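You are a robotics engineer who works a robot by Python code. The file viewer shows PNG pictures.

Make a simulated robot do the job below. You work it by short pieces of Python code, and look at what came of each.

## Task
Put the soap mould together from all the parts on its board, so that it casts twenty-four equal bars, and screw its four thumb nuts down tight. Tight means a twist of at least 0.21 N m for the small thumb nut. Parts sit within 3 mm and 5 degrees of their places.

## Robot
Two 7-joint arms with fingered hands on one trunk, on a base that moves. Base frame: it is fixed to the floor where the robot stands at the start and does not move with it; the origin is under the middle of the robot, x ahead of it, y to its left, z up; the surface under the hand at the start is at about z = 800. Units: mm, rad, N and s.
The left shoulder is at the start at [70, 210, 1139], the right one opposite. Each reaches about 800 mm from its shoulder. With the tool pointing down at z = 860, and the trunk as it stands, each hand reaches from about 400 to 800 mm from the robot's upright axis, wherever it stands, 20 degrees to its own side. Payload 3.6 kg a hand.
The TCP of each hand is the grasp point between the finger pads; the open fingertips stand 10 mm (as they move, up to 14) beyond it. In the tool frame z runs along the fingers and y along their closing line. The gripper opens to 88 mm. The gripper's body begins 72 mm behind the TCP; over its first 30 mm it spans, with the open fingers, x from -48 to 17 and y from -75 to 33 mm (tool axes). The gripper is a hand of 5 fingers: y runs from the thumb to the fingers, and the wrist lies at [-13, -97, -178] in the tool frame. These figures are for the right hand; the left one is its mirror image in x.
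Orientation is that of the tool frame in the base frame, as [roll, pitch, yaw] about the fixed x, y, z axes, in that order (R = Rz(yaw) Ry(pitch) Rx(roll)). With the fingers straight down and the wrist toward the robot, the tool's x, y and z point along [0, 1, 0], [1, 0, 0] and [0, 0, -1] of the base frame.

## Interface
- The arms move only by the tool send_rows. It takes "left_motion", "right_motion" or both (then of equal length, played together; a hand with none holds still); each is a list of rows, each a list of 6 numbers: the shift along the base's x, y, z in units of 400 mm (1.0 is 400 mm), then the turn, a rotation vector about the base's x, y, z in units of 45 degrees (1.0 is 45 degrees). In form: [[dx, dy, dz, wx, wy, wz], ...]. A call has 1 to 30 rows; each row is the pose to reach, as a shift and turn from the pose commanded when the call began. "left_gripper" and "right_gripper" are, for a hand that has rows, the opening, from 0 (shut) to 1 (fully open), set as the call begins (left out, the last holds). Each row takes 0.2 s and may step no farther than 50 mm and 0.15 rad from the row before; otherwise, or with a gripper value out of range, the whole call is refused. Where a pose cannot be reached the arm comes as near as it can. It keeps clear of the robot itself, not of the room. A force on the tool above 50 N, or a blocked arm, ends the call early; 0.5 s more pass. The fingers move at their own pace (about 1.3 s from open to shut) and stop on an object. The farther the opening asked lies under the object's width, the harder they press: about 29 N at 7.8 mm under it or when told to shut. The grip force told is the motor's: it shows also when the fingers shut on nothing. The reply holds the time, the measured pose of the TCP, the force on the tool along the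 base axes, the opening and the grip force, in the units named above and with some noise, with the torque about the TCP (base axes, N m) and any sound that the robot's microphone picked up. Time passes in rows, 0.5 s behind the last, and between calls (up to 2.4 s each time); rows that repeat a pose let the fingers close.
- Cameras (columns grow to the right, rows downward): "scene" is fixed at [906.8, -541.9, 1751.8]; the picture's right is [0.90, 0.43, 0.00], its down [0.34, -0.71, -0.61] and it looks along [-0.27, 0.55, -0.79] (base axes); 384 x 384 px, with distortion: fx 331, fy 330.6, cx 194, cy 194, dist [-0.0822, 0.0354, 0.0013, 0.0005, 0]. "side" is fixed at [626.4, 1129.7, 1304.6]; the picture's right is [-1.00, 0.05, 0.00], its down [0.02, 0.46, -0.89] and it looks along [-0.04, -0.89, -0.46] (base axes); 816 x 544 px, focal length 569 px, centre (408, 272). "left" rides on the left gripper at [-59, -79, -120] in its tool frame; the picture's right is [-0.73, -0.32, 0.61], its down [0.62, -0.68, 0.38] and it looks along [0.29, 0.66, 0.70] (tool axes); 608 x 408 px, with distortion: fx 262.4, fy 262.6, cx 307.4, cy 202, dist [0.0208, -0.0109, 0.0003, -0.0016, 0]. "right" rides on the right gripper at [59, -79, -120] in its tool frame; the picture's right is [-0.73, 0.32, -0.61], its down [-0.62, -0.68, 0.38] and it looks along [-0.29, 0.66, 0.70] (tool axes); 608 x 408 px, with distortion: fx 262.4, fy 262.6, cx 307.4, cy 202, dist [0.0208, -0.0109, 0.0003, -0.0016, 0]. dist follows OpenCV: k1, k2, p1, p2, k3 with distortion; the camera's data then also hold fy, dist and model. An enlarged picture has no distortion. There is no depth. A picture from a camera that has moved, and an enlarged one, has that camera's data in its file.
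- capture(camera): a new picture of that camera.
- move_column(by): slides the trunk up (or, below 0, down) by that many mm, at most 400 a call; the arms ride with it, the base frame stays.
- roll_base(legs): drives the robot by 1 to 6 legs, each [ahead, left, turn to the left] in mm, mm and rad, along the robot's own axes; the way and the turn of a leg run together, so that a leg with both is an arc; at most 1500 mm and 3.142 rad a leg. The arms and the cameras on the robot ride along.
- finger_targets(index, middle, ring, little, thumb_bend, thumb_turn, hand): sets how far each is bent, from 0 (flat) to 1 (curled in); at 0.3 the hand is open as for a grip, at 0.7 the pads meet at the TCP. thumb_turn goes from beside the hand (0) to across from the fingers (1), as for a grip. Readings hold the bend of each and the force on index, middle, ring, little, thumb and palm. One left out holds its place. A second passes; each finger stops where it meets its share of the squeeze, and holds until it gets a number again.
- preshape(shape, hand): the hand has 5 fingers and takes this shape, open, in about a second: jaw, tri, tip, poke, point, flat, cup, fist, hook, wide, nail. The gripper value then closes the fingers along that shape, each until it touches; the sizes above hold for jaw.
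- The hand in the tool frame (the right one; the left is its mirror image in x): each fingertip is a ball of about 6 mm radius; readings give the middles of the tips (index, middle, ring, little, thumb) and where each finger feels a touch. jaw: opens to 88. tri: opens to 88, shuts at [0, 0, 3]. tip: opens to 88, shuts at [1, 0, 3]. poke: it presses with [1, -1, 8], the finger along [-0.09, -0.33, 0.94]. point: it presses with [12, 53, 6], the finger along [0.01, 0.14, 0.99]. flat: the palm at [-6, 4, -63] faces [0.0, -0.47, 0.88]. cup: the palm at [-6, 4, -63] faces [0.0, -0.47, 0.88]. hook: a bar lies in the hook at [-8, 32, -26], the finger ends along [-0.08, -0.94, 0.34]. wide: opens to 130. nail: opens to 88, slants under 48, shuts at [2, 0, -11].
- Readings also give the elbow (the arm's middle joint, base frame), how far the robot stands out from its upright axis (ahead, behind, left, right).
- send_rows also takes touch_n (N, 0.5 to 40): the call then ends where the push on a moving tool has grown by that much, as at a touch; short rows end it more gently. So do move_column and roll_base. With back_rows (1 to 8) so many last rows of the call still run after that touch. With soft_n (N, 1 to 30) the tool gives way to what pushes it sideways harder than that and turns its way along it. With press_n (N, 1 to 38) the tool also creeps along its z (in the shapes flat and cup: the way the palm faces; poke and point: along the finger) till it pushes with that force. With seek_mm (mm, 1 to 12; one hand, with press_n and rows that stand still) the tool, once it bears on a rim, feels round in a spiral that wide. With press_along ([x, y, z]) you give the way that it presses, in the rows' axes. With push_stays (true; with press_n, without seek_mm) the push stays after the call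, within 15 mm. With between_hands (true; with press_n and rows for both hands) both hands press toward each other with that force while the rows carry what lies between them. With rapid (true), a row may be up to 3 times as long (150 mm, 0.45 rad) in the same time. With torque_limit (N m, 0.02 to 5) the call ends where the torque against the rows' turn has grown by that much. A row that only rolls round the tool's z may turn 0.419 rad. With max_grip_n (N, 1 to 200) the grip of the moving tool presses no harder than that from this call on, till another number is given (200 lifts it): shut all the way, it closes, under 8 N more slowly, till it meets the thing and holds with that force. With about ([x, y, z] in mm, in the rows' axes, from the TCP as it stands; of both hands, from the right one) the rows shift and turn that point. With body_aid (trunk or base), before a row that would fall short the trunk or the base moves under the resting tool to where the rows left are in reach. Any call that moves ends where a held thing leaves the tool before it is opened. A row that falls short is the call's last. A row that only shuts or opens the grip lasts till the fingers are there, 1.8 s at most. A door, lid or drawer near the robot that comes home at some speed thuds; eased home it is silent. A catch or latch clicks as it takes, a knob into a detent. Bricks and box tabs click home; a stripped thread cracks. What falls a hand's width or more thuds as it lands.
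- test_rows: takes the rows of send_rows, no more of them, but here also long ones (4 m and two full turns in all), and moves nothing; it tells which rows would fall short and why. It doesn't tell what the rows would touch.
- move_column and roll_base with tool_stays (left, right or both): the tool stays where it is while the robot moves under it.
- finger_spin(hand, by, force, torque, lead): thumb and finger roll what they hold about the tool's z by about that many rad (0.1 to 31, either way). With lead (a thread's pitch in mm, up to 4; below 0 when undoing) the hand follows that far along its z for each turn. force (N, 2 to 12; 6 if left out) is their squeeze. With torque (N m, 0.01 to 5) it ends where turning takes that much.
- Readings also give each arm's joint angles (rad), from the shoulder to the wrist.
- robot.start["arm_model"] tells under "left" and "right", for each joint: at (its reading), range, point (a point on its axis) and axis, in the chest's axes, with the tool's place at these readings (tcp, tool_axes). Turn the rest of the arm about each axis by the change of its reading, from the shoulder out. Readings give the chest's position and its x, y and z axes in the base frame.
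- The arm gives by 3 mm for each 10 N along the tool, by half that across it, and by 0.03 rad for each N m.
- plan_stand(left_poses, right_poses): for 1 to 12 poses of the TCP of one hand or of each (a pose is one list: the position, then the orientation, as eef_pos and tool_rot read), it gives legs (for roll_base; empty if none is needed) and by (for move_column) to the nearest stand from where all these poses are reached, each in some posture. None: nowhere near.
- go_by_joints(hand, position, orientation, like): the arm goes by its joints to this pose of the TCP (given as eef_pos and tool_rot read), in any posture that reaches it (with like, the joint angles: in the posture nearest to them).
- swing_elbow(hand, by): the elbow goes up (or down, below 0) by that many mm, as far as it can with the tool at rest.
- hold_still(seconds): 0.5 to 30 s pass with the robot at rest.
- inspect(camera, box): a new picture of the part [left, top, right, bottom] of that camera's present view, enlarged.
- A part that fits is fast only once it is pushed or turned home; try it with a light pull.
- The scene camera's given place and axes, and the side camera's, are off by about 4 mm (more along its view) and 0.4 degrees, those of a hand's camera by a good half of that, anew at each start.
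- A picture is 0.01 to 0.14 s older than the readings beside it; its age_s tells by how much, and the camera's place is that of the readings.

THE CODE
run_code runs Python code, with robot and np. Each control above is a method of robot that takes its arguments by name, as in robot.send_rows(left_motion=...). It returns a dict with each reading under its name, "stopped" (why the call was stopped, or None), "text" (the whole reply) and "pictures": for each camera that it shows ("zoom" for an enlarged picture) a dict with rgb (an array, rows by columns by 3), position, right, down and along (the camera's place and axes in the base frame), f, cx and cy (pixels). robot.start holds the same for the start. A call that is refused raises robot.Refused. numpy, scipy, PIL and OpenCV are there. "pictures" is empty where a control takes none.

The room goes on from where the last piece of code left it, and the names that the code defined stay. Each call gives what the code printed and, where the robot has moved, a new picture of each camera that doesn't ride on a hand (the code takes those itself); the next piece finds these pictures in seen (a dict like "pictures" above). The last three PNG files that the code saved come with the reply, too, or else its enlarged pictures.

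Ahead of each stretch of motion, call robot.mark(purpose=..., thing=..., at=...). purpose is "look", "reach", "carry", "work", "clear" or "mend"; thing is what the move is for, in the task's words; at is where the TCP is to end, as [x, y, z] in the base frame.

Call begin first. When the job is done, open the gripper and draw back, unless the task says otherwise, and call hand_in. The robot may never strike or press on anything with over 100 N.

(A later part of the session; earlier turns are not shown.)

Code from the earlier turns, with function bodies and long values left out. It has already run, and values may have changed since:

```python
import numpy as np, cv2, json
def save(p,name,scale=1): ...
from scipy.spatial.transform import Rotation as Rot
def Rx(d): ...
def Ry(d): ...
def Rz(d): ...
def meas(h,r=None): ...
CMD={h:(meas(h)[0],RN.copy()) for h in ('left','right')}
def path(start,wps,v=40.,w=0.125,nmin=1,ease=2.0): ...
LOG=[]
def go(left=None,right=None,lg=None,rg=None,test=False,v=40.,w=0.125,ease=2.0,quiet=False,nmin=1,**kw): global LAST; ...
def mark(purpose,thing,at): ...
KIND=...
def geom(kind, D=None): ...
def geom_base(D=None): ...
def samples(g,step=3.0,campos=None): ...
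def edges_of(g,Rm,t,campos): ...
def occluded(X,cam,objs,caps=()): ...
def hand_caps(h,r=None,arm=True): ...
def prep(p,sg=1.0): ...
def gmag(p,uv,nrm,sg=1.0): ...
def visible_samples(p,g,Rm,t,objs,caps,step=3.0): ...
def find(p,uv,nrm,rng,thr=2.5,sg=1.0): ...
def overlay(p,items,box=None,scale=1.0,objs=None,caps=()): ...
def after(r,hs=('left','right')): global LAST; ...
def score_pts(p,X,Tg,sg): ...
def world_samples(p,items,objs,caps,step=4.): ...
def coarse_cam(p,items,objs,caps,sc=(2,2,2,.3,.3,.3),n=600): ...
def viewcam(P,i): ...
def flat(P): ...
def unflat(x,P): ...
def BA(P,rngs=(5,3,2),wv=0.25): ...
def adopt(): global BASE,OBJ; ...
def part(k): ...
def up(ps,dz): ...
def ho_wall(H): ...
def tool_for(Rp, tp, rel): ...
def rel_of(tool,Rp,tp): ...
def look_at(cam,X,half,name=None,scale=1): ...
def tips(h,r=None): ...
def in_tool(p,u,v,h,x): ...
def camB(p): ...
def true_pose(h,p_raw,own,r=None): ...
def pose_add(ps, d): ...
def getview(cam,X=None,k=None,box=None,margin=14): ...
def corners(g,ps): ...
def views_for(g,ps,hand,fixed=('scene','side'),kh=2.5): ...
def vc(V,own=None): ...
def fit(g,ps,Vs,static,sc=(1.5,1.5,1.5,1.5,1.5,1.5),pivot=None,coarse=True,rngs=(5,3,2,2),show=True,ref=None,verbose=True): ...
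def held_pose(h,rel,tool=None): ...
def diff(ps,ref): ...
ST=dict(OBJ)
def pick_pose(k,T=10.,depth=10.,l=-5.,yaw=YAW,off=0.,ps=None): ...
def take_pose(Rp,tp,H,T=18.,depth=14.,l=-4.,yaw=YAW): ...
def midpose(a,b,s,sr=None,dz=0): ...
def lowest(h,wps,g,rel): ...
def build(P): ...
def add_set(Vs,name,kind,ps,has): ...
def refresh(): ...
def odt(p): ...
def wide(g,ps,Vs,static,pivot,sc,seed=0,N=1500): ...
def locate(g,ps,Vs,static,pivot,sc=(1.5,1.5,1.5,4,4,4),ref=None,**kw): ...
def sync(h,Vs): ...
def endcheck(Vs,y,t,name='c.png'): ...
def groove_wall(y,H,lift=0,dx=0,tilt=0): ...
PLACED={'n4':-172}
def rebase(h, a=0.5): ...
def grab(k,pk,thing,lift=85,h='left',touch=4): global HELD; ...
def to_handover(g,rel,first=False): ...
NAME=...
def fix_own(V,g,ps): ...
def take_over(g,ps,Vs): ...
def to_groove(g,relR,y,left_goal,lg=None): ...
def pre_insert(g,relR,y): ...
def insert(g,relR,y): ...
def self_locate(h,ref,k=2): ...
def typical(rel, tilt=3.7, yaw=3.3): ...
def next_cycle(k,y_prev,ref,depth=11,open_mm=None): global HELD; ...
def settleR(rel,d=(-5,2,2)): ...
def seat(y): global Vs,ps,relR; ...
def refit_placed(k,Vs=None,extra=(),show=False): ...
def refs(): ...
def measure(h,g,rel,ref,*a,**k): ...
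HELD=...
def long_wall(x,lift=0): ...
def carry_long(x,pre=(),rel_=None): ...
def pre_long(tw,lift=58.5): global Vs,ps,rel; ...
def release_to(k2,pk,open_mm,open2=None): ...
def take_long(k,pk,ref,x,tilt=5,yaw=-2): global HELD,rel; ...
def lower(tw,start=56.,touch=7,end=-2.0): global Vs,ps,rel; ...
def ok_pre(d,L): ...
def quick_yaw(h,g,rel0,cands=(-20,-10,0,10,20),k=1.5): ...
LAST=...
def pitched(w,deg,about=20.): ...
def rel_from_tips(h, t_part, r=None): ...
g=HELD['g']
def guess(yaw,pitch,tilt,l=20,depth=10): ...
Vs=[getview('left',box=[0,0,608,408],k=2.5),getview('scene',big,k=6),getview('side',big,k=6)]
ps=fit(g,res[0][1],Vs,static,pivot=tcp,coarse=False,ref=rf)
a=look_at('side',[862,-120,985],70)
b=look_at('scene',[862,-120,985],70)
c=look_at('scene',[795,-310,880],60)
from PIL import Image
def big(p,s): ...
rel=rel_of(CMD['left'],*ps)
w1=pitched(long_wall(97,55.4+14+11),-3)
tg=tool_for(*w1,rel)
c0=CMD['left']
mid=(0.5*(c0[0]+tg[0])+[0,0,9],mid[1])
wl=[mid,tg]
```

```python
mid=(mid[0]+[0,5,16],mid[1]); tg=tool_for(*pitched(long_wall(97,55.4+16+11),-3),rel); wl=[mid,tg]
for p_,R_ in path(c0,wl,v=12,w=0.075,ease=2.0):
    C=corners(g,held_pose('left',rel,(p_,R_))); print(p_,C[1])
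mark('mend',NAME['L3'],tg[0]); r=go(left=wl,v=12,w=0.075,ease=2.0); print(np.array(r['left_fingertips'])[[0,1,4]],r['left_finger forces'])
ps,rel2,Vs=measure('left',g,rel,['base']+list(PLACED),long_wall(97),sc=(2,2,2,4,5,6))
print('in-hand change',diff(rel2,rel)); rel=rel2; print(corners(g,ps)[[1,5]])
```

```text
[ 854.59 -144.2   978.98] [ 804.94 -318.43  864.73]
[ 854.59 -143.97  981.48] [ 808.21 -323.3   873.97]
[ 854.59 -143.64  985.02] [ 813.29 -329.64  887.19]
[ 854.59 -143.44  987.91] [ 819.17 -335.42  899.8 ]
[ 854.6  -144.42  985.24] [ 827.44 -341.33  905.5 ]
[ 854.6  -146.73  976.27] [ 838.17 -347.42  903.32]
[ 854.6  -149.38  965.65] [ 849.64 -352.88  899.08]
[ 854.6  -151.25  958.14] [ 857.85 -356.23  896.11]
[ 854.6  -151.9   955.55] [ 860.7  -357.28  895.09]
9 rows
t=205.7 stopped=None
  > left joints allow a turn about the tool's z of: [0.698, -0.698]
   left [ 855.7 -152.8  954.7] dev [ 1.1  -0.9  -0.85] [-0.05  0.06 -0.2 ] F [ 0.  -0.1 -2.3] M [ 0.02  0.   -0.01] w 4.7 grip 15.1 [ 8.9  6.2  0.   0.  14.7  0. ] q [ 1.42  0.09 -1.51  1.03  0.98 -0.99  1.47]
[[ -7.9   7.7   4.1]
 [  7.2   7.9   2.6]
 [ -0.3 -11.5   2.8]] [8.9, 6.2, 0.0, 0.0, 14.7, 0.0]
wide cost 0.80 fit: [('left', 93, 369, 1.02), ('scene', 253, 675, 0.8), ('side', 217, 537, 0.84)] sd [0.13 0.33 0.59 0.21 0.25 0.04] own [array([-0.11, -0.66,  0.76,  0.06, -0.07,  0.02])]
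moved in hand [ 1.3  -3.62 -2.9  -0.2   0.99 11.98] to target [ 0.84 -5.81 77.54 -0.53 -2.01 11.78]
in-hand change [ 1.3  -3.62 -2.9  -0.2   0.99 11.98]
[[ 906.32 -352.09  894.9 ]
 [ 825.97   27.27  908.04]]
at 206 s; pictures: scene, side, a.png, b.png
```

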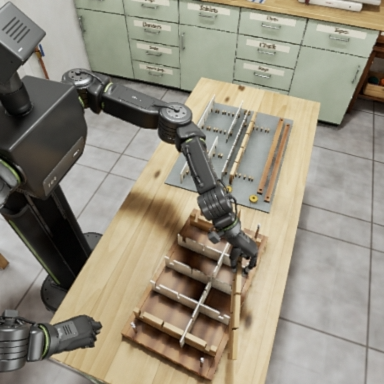

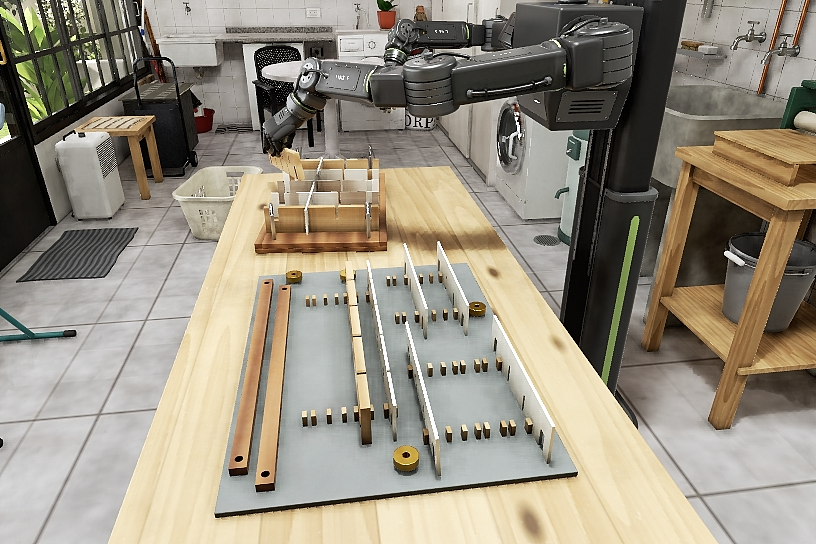

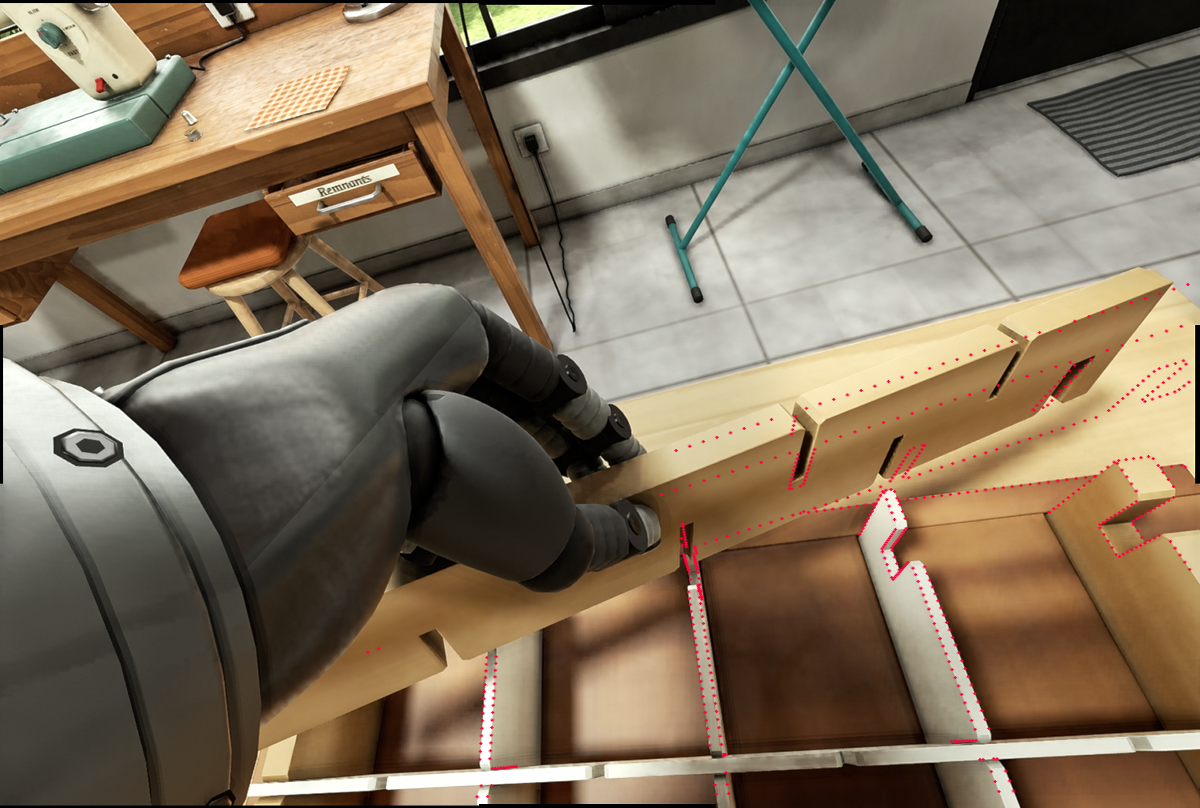

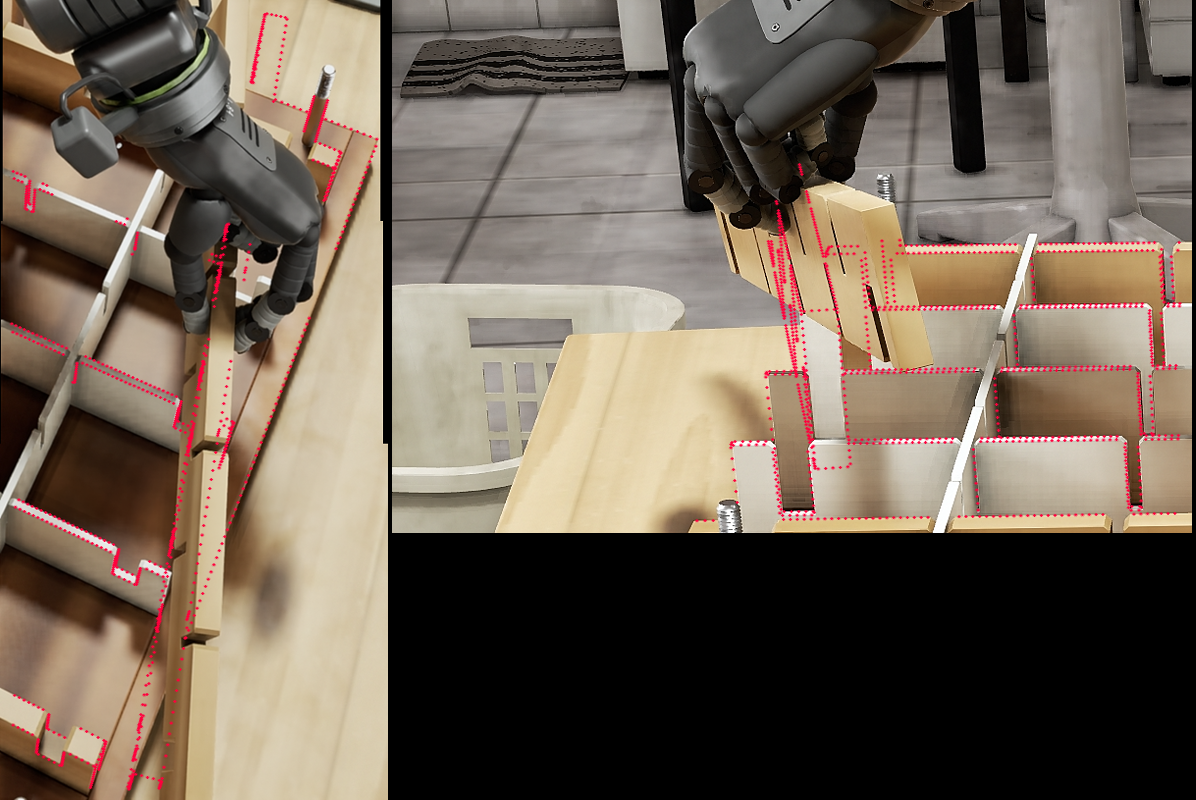

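```python
def multi(h,g,cands,sc=(3,3,3,4,4,4),N=900,refk=None):
    global Vs
    tcp=meas(h)[0]; big=np.vstack([corners(g,c) for c in cands])
    Vs=[getview(h,box=[0,0,608,408],k=2.5),getview('scene',big,k=6),getview('side',big,k=6)]
    static=[ST[k] for k in ST]; rf=[ST[k] for k in (refk or ['base']+[x for x in PLACED if KIND[x]!='cross'])]
    Vs[0]['own']=coarse_cam(vc(Vs[0],np.zeros(6)),rf,static+[(g,)+cands[0]],Vs[0]['caps'],sc=(.7,.7,.7,.12,.12,.12),n=400)
    res=[]
    for c in cands:
        q,cs=wide(g,c,Vs,static,tcp,sc,N=N); res.append((cs,q))
        if cs<0.36: break
    print('costs',[round(a[0],2) for a in res]); res.sort(key=lambda a:a[0])
    return fit(g,res[0][1],Vs,static,pivot=tcp,coarse=False,ref=rf)
tcp=meas('left')[0]
ps=multi('left',g,[guess(y,p,t,17) for y in (19,24,14) for p in (0,-6,5) for t in (0,8)])
CMD['left']=sync('left',Vs); rel=rel_of(CMD['left'],*ps); HELD['rel']=rel
print(diff(ps,long_wall(97))); print(corners(g,ps)); print('tips in part',((tips('left')-ps[1])@ps[0])[[0,1,4]])
```

```text
costs [np.float64(0.49), np.float64(0.47), np.float64(0.48), np.float64(0.46), np.float64(0.76), np.float64(0.49), np.float64(0.49), np.float64(0.48), np.float64(0.48), np.float64(0.45), np.float64(0.55), np.float64(0.52), np.float64(0.76), np.float64(0.46), np.float64(0.48), np.float64(0.46), np.float64(0.75), np.float64(0.76)]
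fit: [('left', 223, 486, 0.77), ('scene', 601, 632, 0.3), ('side', 589, 629, 0.26)] sd [0.07 0.1  0.11 0.06 0.14 0.04] own [array([ 0.48,  0.26,  0.73,  0.09, -0.08, -0.03])]
[-4.87 -7.95 79.81  8.85 -9.17 19.54]
[[ 930.19 -349.51  923.05]
 [ 920.36 -342.35  869.  ]
 [ 919.03 -353.66  924.53]
 [ 909.2  -346.51  870.48]
 [ 805.24   11.    993.53]
 [ 795.4    18.16  939.48]
 [ 794.08    6.84  995.01]
 [ 784.24   14.    940.96]]
tips in part [[  9.38  -8.26  -6.3 ]
 [ 22.59  -9.28 -13.7 ]
 [ 17.12  10.5  -10.34]]
at 206 s; pictures: a.png, b.png
```

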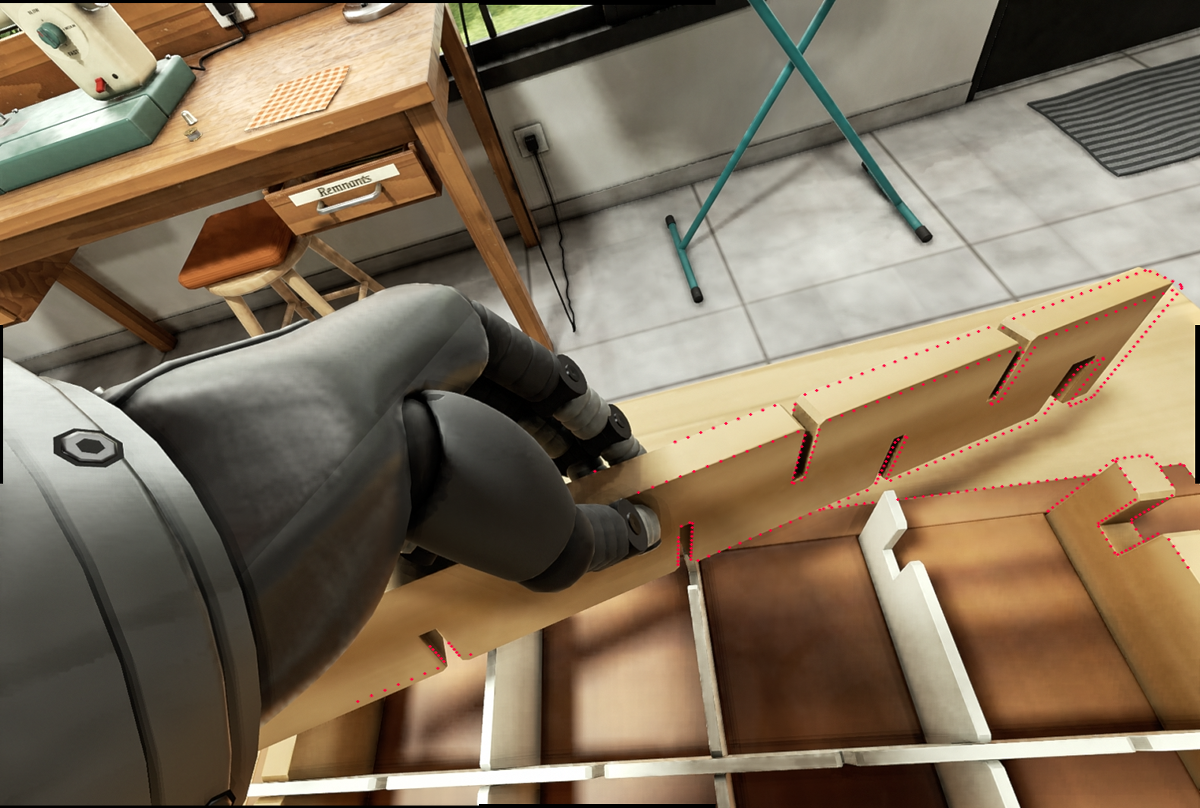

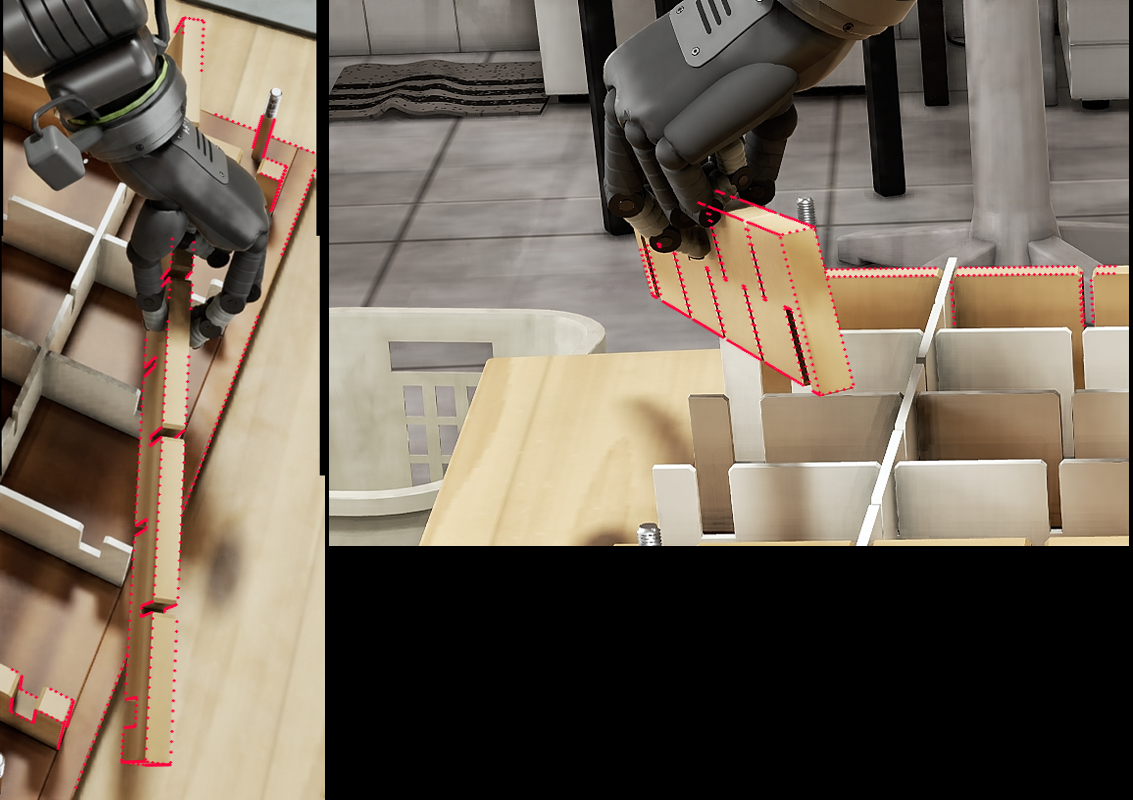

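```python
for c in ('left','scene','side'):
    ags=[]
    for i in range(3):
        p=robot.capture(camera=c)['pictures'][c]; ags.append(p.get('age_s'))
    print(c,ags, robot.inspect(camera=c,box=[100,100,200,200])['pictures']['zoom'].get('age_s'))
static=[ST[k] for k in ST]; rf=[ST[k] for k in ['base']+[x for x in PLACED if KIND[x]!='cross']]
for V in Vs:
    q,cs=wide(g,ps,[V],static,tcp,(.4,.4,.4,1.5,1.5,1.5),N=600)
    q=fit(g,q,[V],static,pivot=tcp,coarse=False,ref=rf,sc=(.1,.1,.1,1,1,1),show=False)
    print(V['cam'],round(cs,2),diff(q,ps))
print(LAST['left_fingertips'],LAST['left_finger forces'],LAST['left_touch'])
```

```text
left [0.013, 0.013, 0.013] 0.013
scene [0.086, 0.086, 0.086] 0.086
side [0.07, 0.07, 0.07] 0.07
fit: [('left', 449, 491, 0.19)] sd [0.25 0.25 0.28 0.12 0.18 0.11] own [array([ 0.04, -0.2 ,  0.73,  0.03, -0.06, -0.03])]
left 0.18 [-0.13 -0.32  0.27  0.41 -0.13  0.92]
fit: [('scene', 601, 633, 0.23)] sd [0.11 0.13 0.28 0.29 0.2  0.07] own []
scene 0.28 [ 0.   -0.08 -0.2   0.01  0.13 -0.13]
fit: [('side', 581, 626, 0.23)] sd [0.14 0.29 0.14 0.08 0.23 0.06] own []
side 0.28 [ 0.12 -0.17  0.17 -0.    0.08  0.07]
[[-7.9, 7.7, 4.1], [7.2, 7.9, 2.6], [21.0, -3.8, -54.8], [31.8, -4.8, -59.1], [-0.3, -11.5, 2.8]] [8.9, 6.2, 0.0, 0.0, 14.7, 0.0] [[-6.5, 5.2, 3.3], [7.7, 3.8, 2.9], None, None, [0.4, -8.3, 2.5]]
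at 206 s; pictures: 1287_zoom.png, 1291_zoom.png, 1295_zoom.png
```

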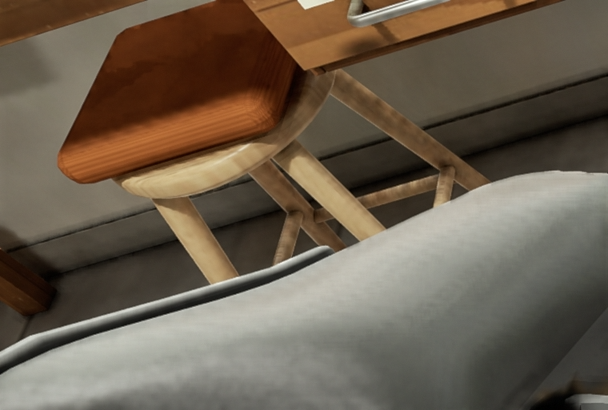

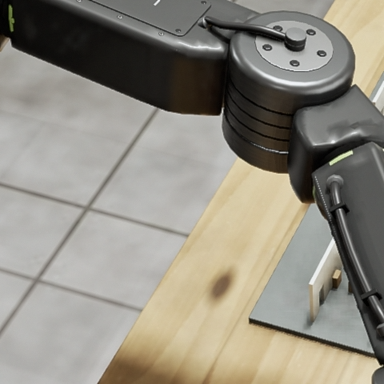

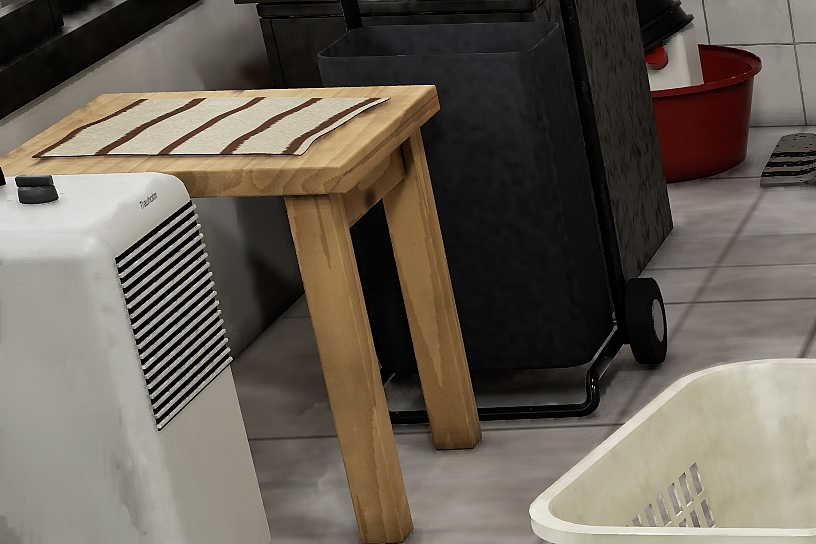

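```python
for r in LOG:
    for h in ('left','right'):
        if h+'_shape' in r and r[h+'_finger_force']>10 and r['time_s']<150:
            t=np.array(r[h+'_fingertips'])[[0,1,2,4]]
            print(r['time_s'],h[0],np.round(r[h+'_eef_pos']).astype(int),r[h+'_shape'],'w',r[h+'_width'],'f',np.array(r[h+'_finger forces'])[:5],t[:,:2].tolist(),(r['stopped'] or '')[:12])
```

```text
13.7 l [553 548 868] jaw w 2.3 f [15.2  6.1  6.3  0.1 28.6] [[-4.7, 7.2], [9.9, 7.9], [22.5, 7.7], [-0.2, -10.6]] 
15.4 l [553 548 952] jaw w 1.7 f [18.9  5.9  3.3  0.1 28.3] [[-5.3, 8.2], [9.2, 6.7], [22.6, 4.7], [-2.9, -9.9]] 
20.4 l [ 655   24 1076] jaw w 1.1 f [18.1  7.6  4.1  0.1 29.9] [[-6.1, 7.6], [10.6, 8.7], [23.5, 6.7], [0.5, -10.4]] 
21.9 l [ 655   24 1076] jaw w 1.0 f [18.2  8.   3.8  0.2 30.1] [[-6.1, 7.6], [11.1, 6.6], [23.5, 6.7], [0.5, -10.4]] 
24.0 l [ 655   24 1076] jaw w 1.5 f [19.2  7.1  3.2  0.1 29.5] [[-3.9, 8.6], [7.5, 8.5], [23.1, 6.5], [0.5, -10.4]] 
24.0 r [ 657  -21 1075] jaw w 4.7 f [14.6  6.6  4.3  0.  25.7] [[4.6, 9.0], [-8.9, 7.9], [-24.1, 3.9], [0.7, -10.6]] 
25.4 r [ 657  -21 1075] jaw w 3.6 f [16.4  6.5  3.3  0.1 26.1] [[4.6, 9.4], [-8.7, 6.0], [-22.9, 3.3], [2.0, -10.3]] 
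30.5 r [ 752 -338  903] jaw w 3.7 f [16.3  7.5  4.7  0.  28.5] [[6.4, 7.7], [-8.7, 6.0], [-22.8, 5.0], [0.3, -10.6]] 
31.8 r [ 754 -337  882] jaw w 3.9 f [16.2  7.6  4.4  0.1 28.2] [[5.4, 7.3], [-8.7, 6.0], [-22.8, 5.0], [-0.6, -10.6]] 
33.8 r [ 753 -337  872] jaw w 4.3 f [17.3  7.   4.3  0.1 28.3] [[5.0, 6.0], [-8.7, 6.0], [-24.4, 4.7], [-0.2, -11.5]] stopped in r
34.9 r [ 755 -337  873] jaw w 4.3 f [17.   6.8  4.3  0.  28.4] [[5.0, 6.0], [-9.1, 5.2], [-23.3, 3.6], [-0.2, -11.5]] 
36.2 r [ 755 -337  872] jaw w 4.8 f [17.7  6.9  4.8  0.1 29.4] [[5.0, 6.0], [-7.9, 6.2], [-22.8, 3.5], [-0.2, -11.5]] stopped in r
38.1 r [ 755 -337  866] jaw w 4.8 f [17.5  6.7  5.1  0.  29.1] [[5.0, 6.0], [-8.1, 5.7], [-22.9, 5.4], [1.5, -11.0]] 
51.3 l [519 546 864] tri w 0.0 f [12.6 14.5  0.1  0.  26.6] [[-6.4, 3.8], [8.2, 4.3], [20.4, -6.4], [0.2, -6.4]] 
52.9 l [518 547 949] tri w 0.0 f [13.5 13.7  0.   0.  27. ] [[-6.4, 3.8], [8.2, 4.3], [21.6, -4.1], [0.2, -6.4]] 
59.1 l [ 656   21 1076] tri w 0.0 f [12.1 15.   0.1  0.1 27.3] [[-7.2, 4.2], [8.2, 2.3], [21.6, -4.1], [0.9, -5.8]] 
60.1 l [ 656   22 1076] tri w 0.0 f [12.1 15.   0.   0.  27.4] [[-7.2, 4.2], [8.2, 2.3], [21.6, -4.1], [0.9, -5.8]] 
61.8 l [ 656   21 1076] tri w 0.0 f [11.1 14.9  0.1  0.  28.2] [[-7.2, 4.2], [8.2, 2.3], [21.6, -4.1], [0.9, -5.8]] 
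61.8 r [ 657  -19 1075] tri w 0.0 f [17.2 12.9  0.1  0.  27.9] [[8.2, 4.2], [-7.4, 5.6], [-20.1, -6.3], [1.7, -5.8]] 
63.2 r [ 656  -19 1074] tri w 0.0 f [14.7 13.9  0.1  0.  28.7] [[8.2, 4.2], [-7.4, 5.6], [-20.9, -6.0], [-0.6, -5.2]] 
68.9 r [ 754 -249  902] tri w 0.0 f [15.7 12.6  0.   0.  28.3] [[6.6, 4.2], [-8.0, 5.4], [-20.3, -3.8], [0.6, -6.2]] 
70.4 r [ 754 -251  884] tri w 0.0 f [15.7 12.4  0.   0.1 28.1] [[6.6, 4.2], [-8.0, 5.4], [-20.3, -3.8], [0.6, -6.2]] 
72.9 r [ 755 -250  865] tri w 0.0 f [15.4 12.9  0.   0.  28.9] [[6.6, 4.2], [-7.9, 3.3], [-20.3, -3.8], [0.6, -6.2]] 
81.8 l [487 543 862] tri w 0.2 f [12.4 14.3  0.   0.1 26.3] [[-7.2, 3.1], [7.3, 3.2], [20.8, -6.1], [-0.6, -6.9]] 
87.7 l [ 655   24 1075] tri w 0.2 f [12.7 13.3  0.   0.  26.1] [[-7.2, 3.1], [7.3, 3.2], [20.7, -3.4], [-0.6, -6.9]] 
88.9 l [ 655   24 1075] tri w 0.2 f [12.6 13.3  0.   0.1 26.1] [[-7.2, 3.1], [7.3, 3.2], [20.7, -3.4], [-0.6, -6.9]] 
91.1 l [ 655   24 1075] tri w 0.2 f [12.9 13.2  0.1  0.  26.8] [[-7.8, 2.8], [7.3, 3.2], [21.5, -3.4], [-0.6, -6.9]] 
91.1 r [ 658  -18 1074] tri w 0.0 f [13.2 14.2  0.   0.1 27. ] [[6.8, 3.3], [-7.7, 4.1], [-20.5, -5.8], [-0.2, -6.2]] 
92.8 r [ 658  -18 1074] tri w 0.0 f [13.3 13.9  0.   0.  27.2] [[6.8, 3.3], [-8.0, 3.5], [-21.5, -4.4], [-0.2, -6.2]] 
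97.7 r [ 756 -167  901] tri w 0.0 f [13.7 14.9  0.1  0.  28.5] [[6.8, 3.3], [-7.1, 3.8], [-20.8, -4.8], [-0.2, -6.2]] 
98.7 r [ 755 -168  887] tri w 0.0 f [13.7 13.8  0.   0.  27.6] [[6.8, 3.3], [-7.6, 4.5], [-20.8, -4.8], [-0.2, -6.2]] 
101.1 r [ 755 -165  868] tri w 0.0 f [14.2 14.2  0.   0.  28.4] [[6.8, 3.3], [-6.8, 3.7], [-20.8, -4.8], [-0.2, -6.2]] 
109.6 l [611 284 864] tri w 1.1 f [12.3 13.4  0.   0.  25.6] [[-5.4, 4.6], [7.3, 3.4], [21.1, -6.1], [-0.2, -5.9]] 
114.1 l [ 656   25 1076] tri w 0.6 f [13.1 14.1  0.1  0.  27.2] [[-5.4, 4.6], [6.0, 4.3], [20.3, -3.6], [-0.2, -5.9]] 
115.4 l [ 656   25 1076] tri w 0.6 f [12.  14.2  0.1  0.  26.1] [[-6.3, 4.4], [7.9, 4.4], [20.3, -3.6], [-0.2, -5.9]] 
117.3 l [ 656   25 1076] tri w 0.5 f [11.9 14.   0.   0.1 26.9] [[-5.4, 5.4], [7.7, 4.0], [20.3, -3.6], [-0.2, -5.9]] 
117.3 r [ 660  -15 1073] tri w 0.0 f [13.8 13.5  0.1  0.1 26.3] [[6.9, 4.0], [-7.0, 3.5], [-19.9, -6.1], [-0.8, -5.9]] 
119.1 r [ 660  -15 1073] tri w 0.0 f [13.2 13.6  0.1  0.  26.8] [[6.9, 4.0], [-7.0, 3.5], [-20.7, -3.7], [-0.8, -5.9]] 
124.5 r [756 -82 900] tri w 0.0 f [13.3 13.7  0.   0.1 26.9] [[6.9, 4.0], [-7.0, 3.5], [-20.7, -3.7], [-0.8, -5.9]] 
125.6 r [757 -83 884] tri w 0.0 f [13.2 13.7  0.   0.  27. ] [[6.9, 4.0], [-7.0, 3.5], [-20.7, -3.7], [-0.8, -5.9]] 
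128.0 r [757 -81 867] tri w 0.0 f [13.7 14.3  0.1  0.1 27.8] [[6.9, 4.0], [-7.9, 4.5], [-20.7, -3.7], [-0.8, -5.9]] 
136.3 l [545 278 864] tri w 4.0 f [14.6 13.1  0.   0.  27.3] [[-7.4, 7.2], [7.3, 8.7], [20.9, -6.0], [0.5, -9.7]] 
141.5 l [ 656   27 1074] tri w 4.1 f [14.3 13.2  0.   0.1 27.6] [[-7.5, 7.9], [7.3, 8.7], [21.1, -2.9], [0.5, -9.7]] 
142.7 l [ 655   27 1074] tri w 4.1 f [14.2 13.2  0.1  0.  27.7] [[-7.5, 7.9], [7.3, 8.7], [21.1, -2.9], [0.5, -9.7]] 
144.6 l [ 655   27 1074] tri w 4.1 f [14.5 12.9  0.   0.  27.5] [[-7.5, 7.9], [7.3, 8.7], [21.1, -2.9], [0.5, -9.7]] 
144.6 r [ 661  -13 1074] tri w 3.6 f [13.8 14.3  0.   0.  28.3] [[6.6, 7.9], [-6.9, 7.5], [-21.1, -6.2], [-0.2, -9.7]] 
146.3 r [ 661  -13 1073] tri w 3.3 f [13.4 14.9  0.1  0.  28.3] [[6.6, 7.9], [-6.9, 7.5], [-20.9, -4.8], [-0.2, -9.7]]
at 206 s; pictures: none, as the robot has not moved
```

```python
c0=CMD['left']
def shifty(w,dy): return w[0],w[1]+dy*w[0][:,0]
w1=pitched(shifty(long_wall(70,55.4+30),6),-2)
tg=tool_for(*w1,rel); mid=midpose(c0,tg,0.4,0.4,10); wl=[mid,tg]
print(c0[0],tg[0],np.degrees(Rot.from_matrix(tg[1]@c0[1].T).as_rotvec()))
for p_,R_ in path(c0,wl,v=12,w=0.075,ease=2.0):
    C=corners(g,held_pose('left',rel,(p_,R_))); print(p_,C[3],C[7])
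r=go(left=wl,v=12,w=0.075,ease=2.0,test=True)
```

```text
[ 856.12 -152.95  954.  ] [ 828.5  -142.16  956.21] [ -7.17  -8.53 -19.68]
[ 854.99 -152.51  955.11] [ 905.85 -347.22  872.9 ] [785.55  15.36 940.79]
[ 851.72 -151.23  958.33] [ 896.01 -349.07  879.87] [789.44  19.08 940.34]
[ 847.06 -149.41  962.19] [ 881.67 -351.14  888.94] [795.25  23.77 939.14]
[ 842.35 -147.57  963.02] [ 866.84 -352.54  894.86] [801.4   27.78 935.07]
[ 837.62 -145.73  960.99] [ 851.67 -353.23  897.73] [807.79  31.06 928.36]
[ 832.93 -143.89  958.53] [ 836.34 -353.2   899.93] [814.33  33.57 921.52]
[ 829.63 -142.61  956.8 ] [ 825.46 -352.75  901.33] [818.99  34.88 916.89]
[ 828.5  -142.16  956.21] [ 821.69 -352.52  901.78] [820.61  35.25 915.32]
8 rows; every row is in reach
left fingertips at the last pose, as now bent (base frame): [[835.0, -149.0, 959.0], [835.0, -137.0, 953.0], [824.0, -93.0, 993.0], [823.0, -82.0, 991.0], [816.0, -142.0, 956.0]]
at 206 s; pictures: scene, side
```

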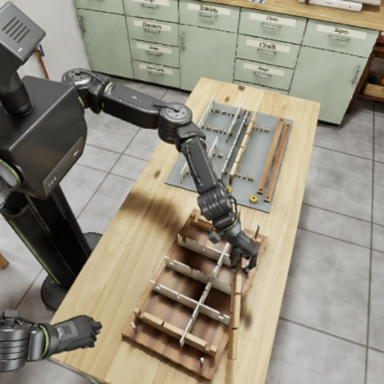

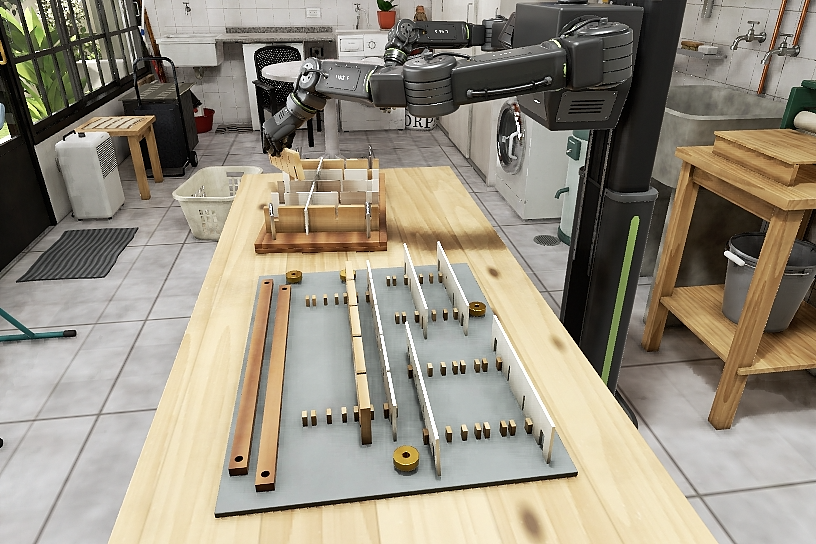

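```python
tg=up(tg,5); mid=up(mid,9); wl=[mid,tg]
mark('mend',NAME['L3'],tg[0]); r=go(left=wl,v=12,w=0.075,ease=2.0); print(np.array(r['left_fingertips'])[[0,1,4]],r['left_finger forces'])
def rates():
    static=[ST[k] for k in ST]; rf=[ST[k] for k in ['base']+[x for x in PLACED if KIND[x]!='cross']]; out={}
    for V in Vs:
        q,cs=wide(g,ps,[V],static,meas('left')[0],(.4,.4,.4,1.,1.,1.),N=500)
        q=fit(g,q,[V],static,pivot=meas('left')[0],coarse=False,ref=rf,sc=(.1,.1,.1,1,1,1),show=False,verbose=False); out[V['cam']]=diff(q,ps); print(V['cam'],round(cs,2),out[V['cam']])
    return out
tcp=meas('left')[0]
ps=multi('left',g,[guess(y,p,0,17) for y in (0,6,-6,13,-13) for p in (-6,-11)])
CMD['left']=sync('left',Vs); rel0=rel; rel=rel_of(CMD['left'],*ps); HELD['rel']=rel
print('in-hand change',diff(rel,rel0)); print(diff(ps,long_wall(70))); print(corners(g,ps)[[1,3,5,7]]); print('tips in part',((tips('left')-ps[1])@ps[0])[[0,1,4]]); rates()
```

```text
8 rows
t=207.9 stopped=None
  > left joints allow a turn about the tool's z of: [0.349, -1.396]
   left [ 826.5 -140.4  963.3] dev [-2.    1.76  2.09] [-0.11  0.33  0.1 ] F [ 0.1  0.1 -1.7] M [ 0.07 -0.02 -0.02] w 4.7 grip 15.0 [ 8.7  6.   0.   0.  14.7  0. ] q [ 1.34  0.32 -1.47  1.29  1.09 -0.7   1.15]
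[[ -7.9   7.7   4.1]
 [  6.4   7.2   3.9]
 [ -0.9 -11.    2.7]] [8.7, 6.0, 0.0, 0.0, 14.7, 0.0]
costs [np.float64(0.24)]
fit: [('left', 446, 487, 0.21), ('scene', 704, 730, 0.38), ('side', 535, 565, 0.25)] sd [0.06 0.24 0.17 0.06 0.1  0.02] own [array([ 0.81,  0.78, -0.74, -0.04,  0.15,  0.05])]
in-hand change [-0.77 -3.36 -1.29  0.8  -0.91  2.01]
[ 6.39  0.11 90.32  1.17 -2.75  1.98]
[[ 839.01 -350.95  904.71]
 [ 827.02 -351.4   904.94]
 [ 824.7    36.34  923.48]
 [ 812.71   35.88  923.71]]
tips in part [[ 10.13  -7.3   -5.46]
 [ 21.83  -8.1  -13.66]
 [ 17.92  10.7   -9.47]]
left 0.15 [ 0.07 -0.36  0.11  0.04 -0.03  0.06]
scene 0.26 [-0.11  0.06 -0.13 -0.08 -0.09  0.01]
side 0.29 [ 0.01  0.02  0.09  0.03  0.05 -0.02]
at 208 s; pictures: scene, side, a.png, b.png
```

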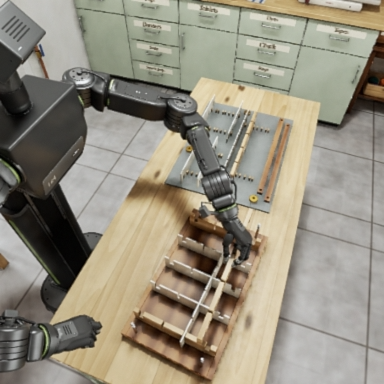

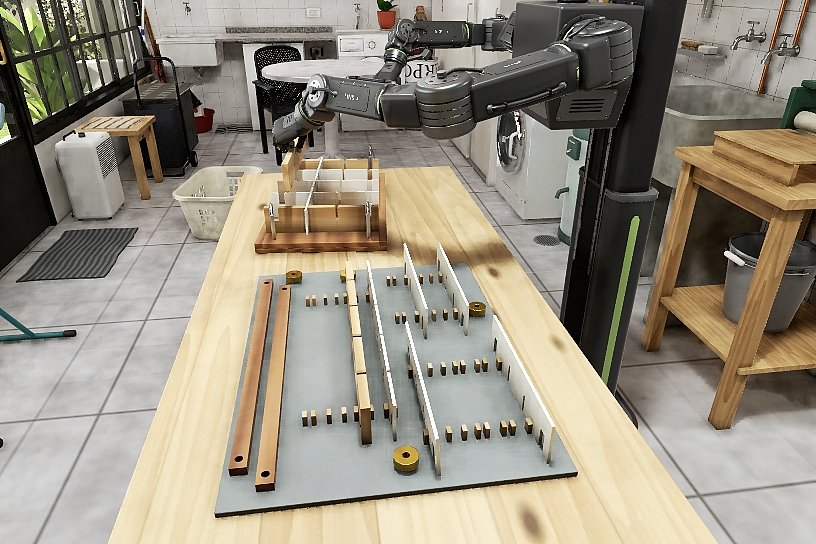

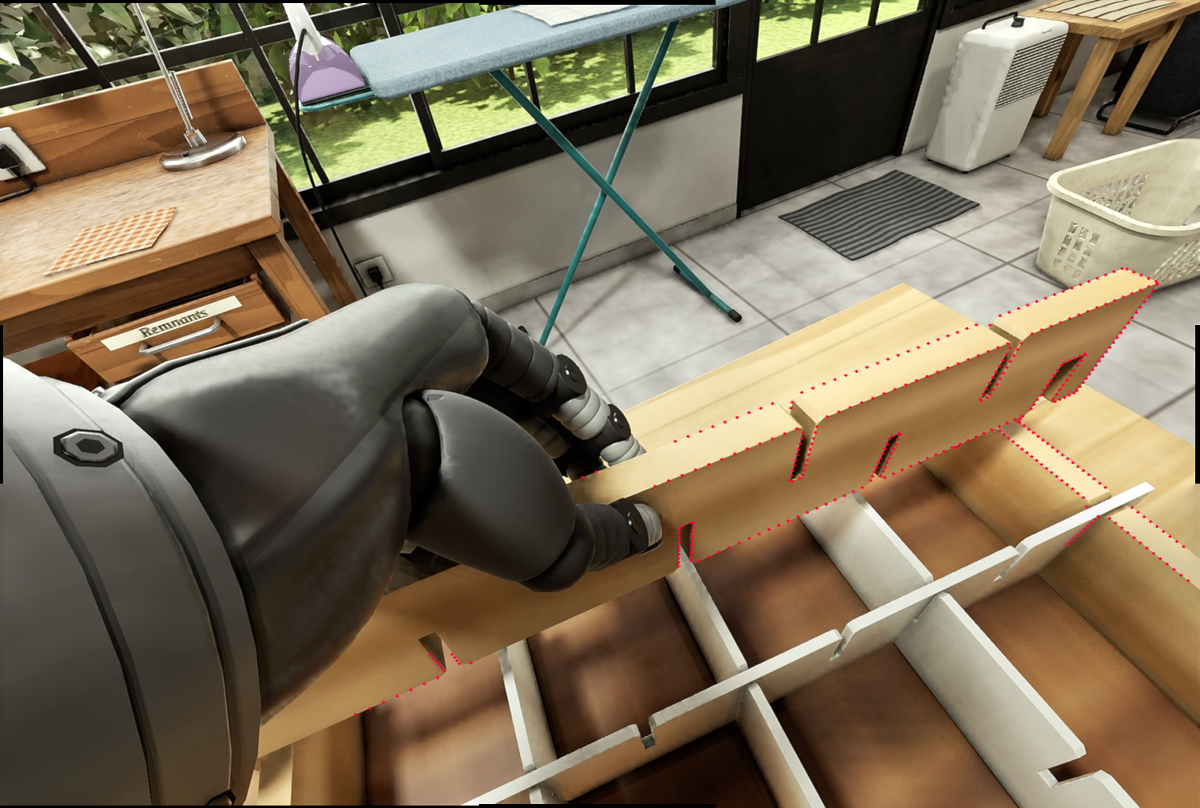

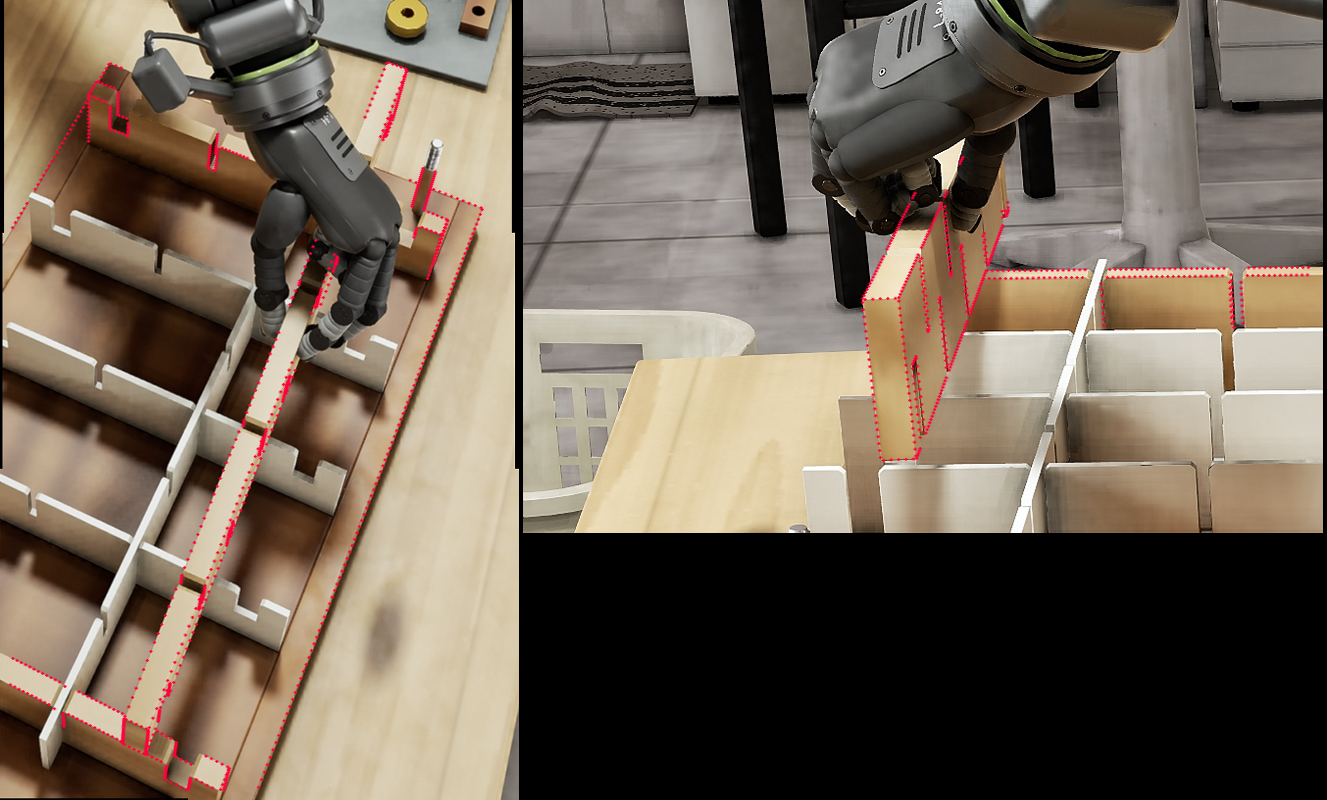

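```python
tw=lambda l: pitched(long_wall(97,l),-0.3)
w=tw(61.5); tg=tool_for(*w,rel); mark('carry',NAME['L3'],tg[0])
r=go(left=[midpose(CMD['left'],tg,0.5,0.8,4),tg],v=10,w=0.03,ease=2.0); rel0=rel
ps=multi('left',g,[held_pose('left',rel)],sc=(1.5,1.5,1.5,2,2,3))
CMD['left']=sync('left',Vs); rel=rel_of(CMD['left'],*ps); HELD['rel']=rel
print('in-hand change',diff(rel,rel0)); print(diff(ps,long_wall(97))); print(corners(g,ps)[[1,3,5,7]]); _=rates()
```

```text
7 rows
t=209.7 stopped=None
  > left joints allow a turn about the tool's z of: [0.175, -1.047]
   left [ 855.5 -147.3  933.5] dev [2.59 0.33 0.17] [ 0.14 -0.23  0.18] F [ 0.2 -0.2 -1.5] M [0.02 0.02 0.02] w 4.7 grip 14.8 [ 8.7  6.   0.   0.  15.   0.1] q [ 1.28  0.21 -1.44  1.04  1.24 -0.57  0.88]
costs [np.float64(0.28)]
fit: [('left', 461, 491, 0.22), ('scene', 696, 734, 0.39), ('side', 484, 531, 0.22)] sd [0.07 0.21 0.16 0.06 0.11 0.02] own [array([ 0.06, -0.31,  0.09,  0.05,  0.06,  0.09])]
in-hand change [ 0.54  2.72 -0.5  -0.58  0.26 -0.79]
[ 0.52 -0.15 61.23 -0.85 -0.19 -0.72]
[[ 859.25 -359.83  884.49]
 [ 847.25 -359.72  884.31]
 [ 863.04   28.14  885.81]
 [ 851.04   28.26  885.63]]
left 0.18 [-0.    0.15 -0.06  0.03 -0.02  0.12]
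scene 0.26 [-0.13  0.09  0.03 -0.04  0.08  0.04]
side 0.28 [ 0.04 -0.12 -0.08  0.08 -0.    0.01]
at 210 s; pictures: scene, side, a.png, b.png
```

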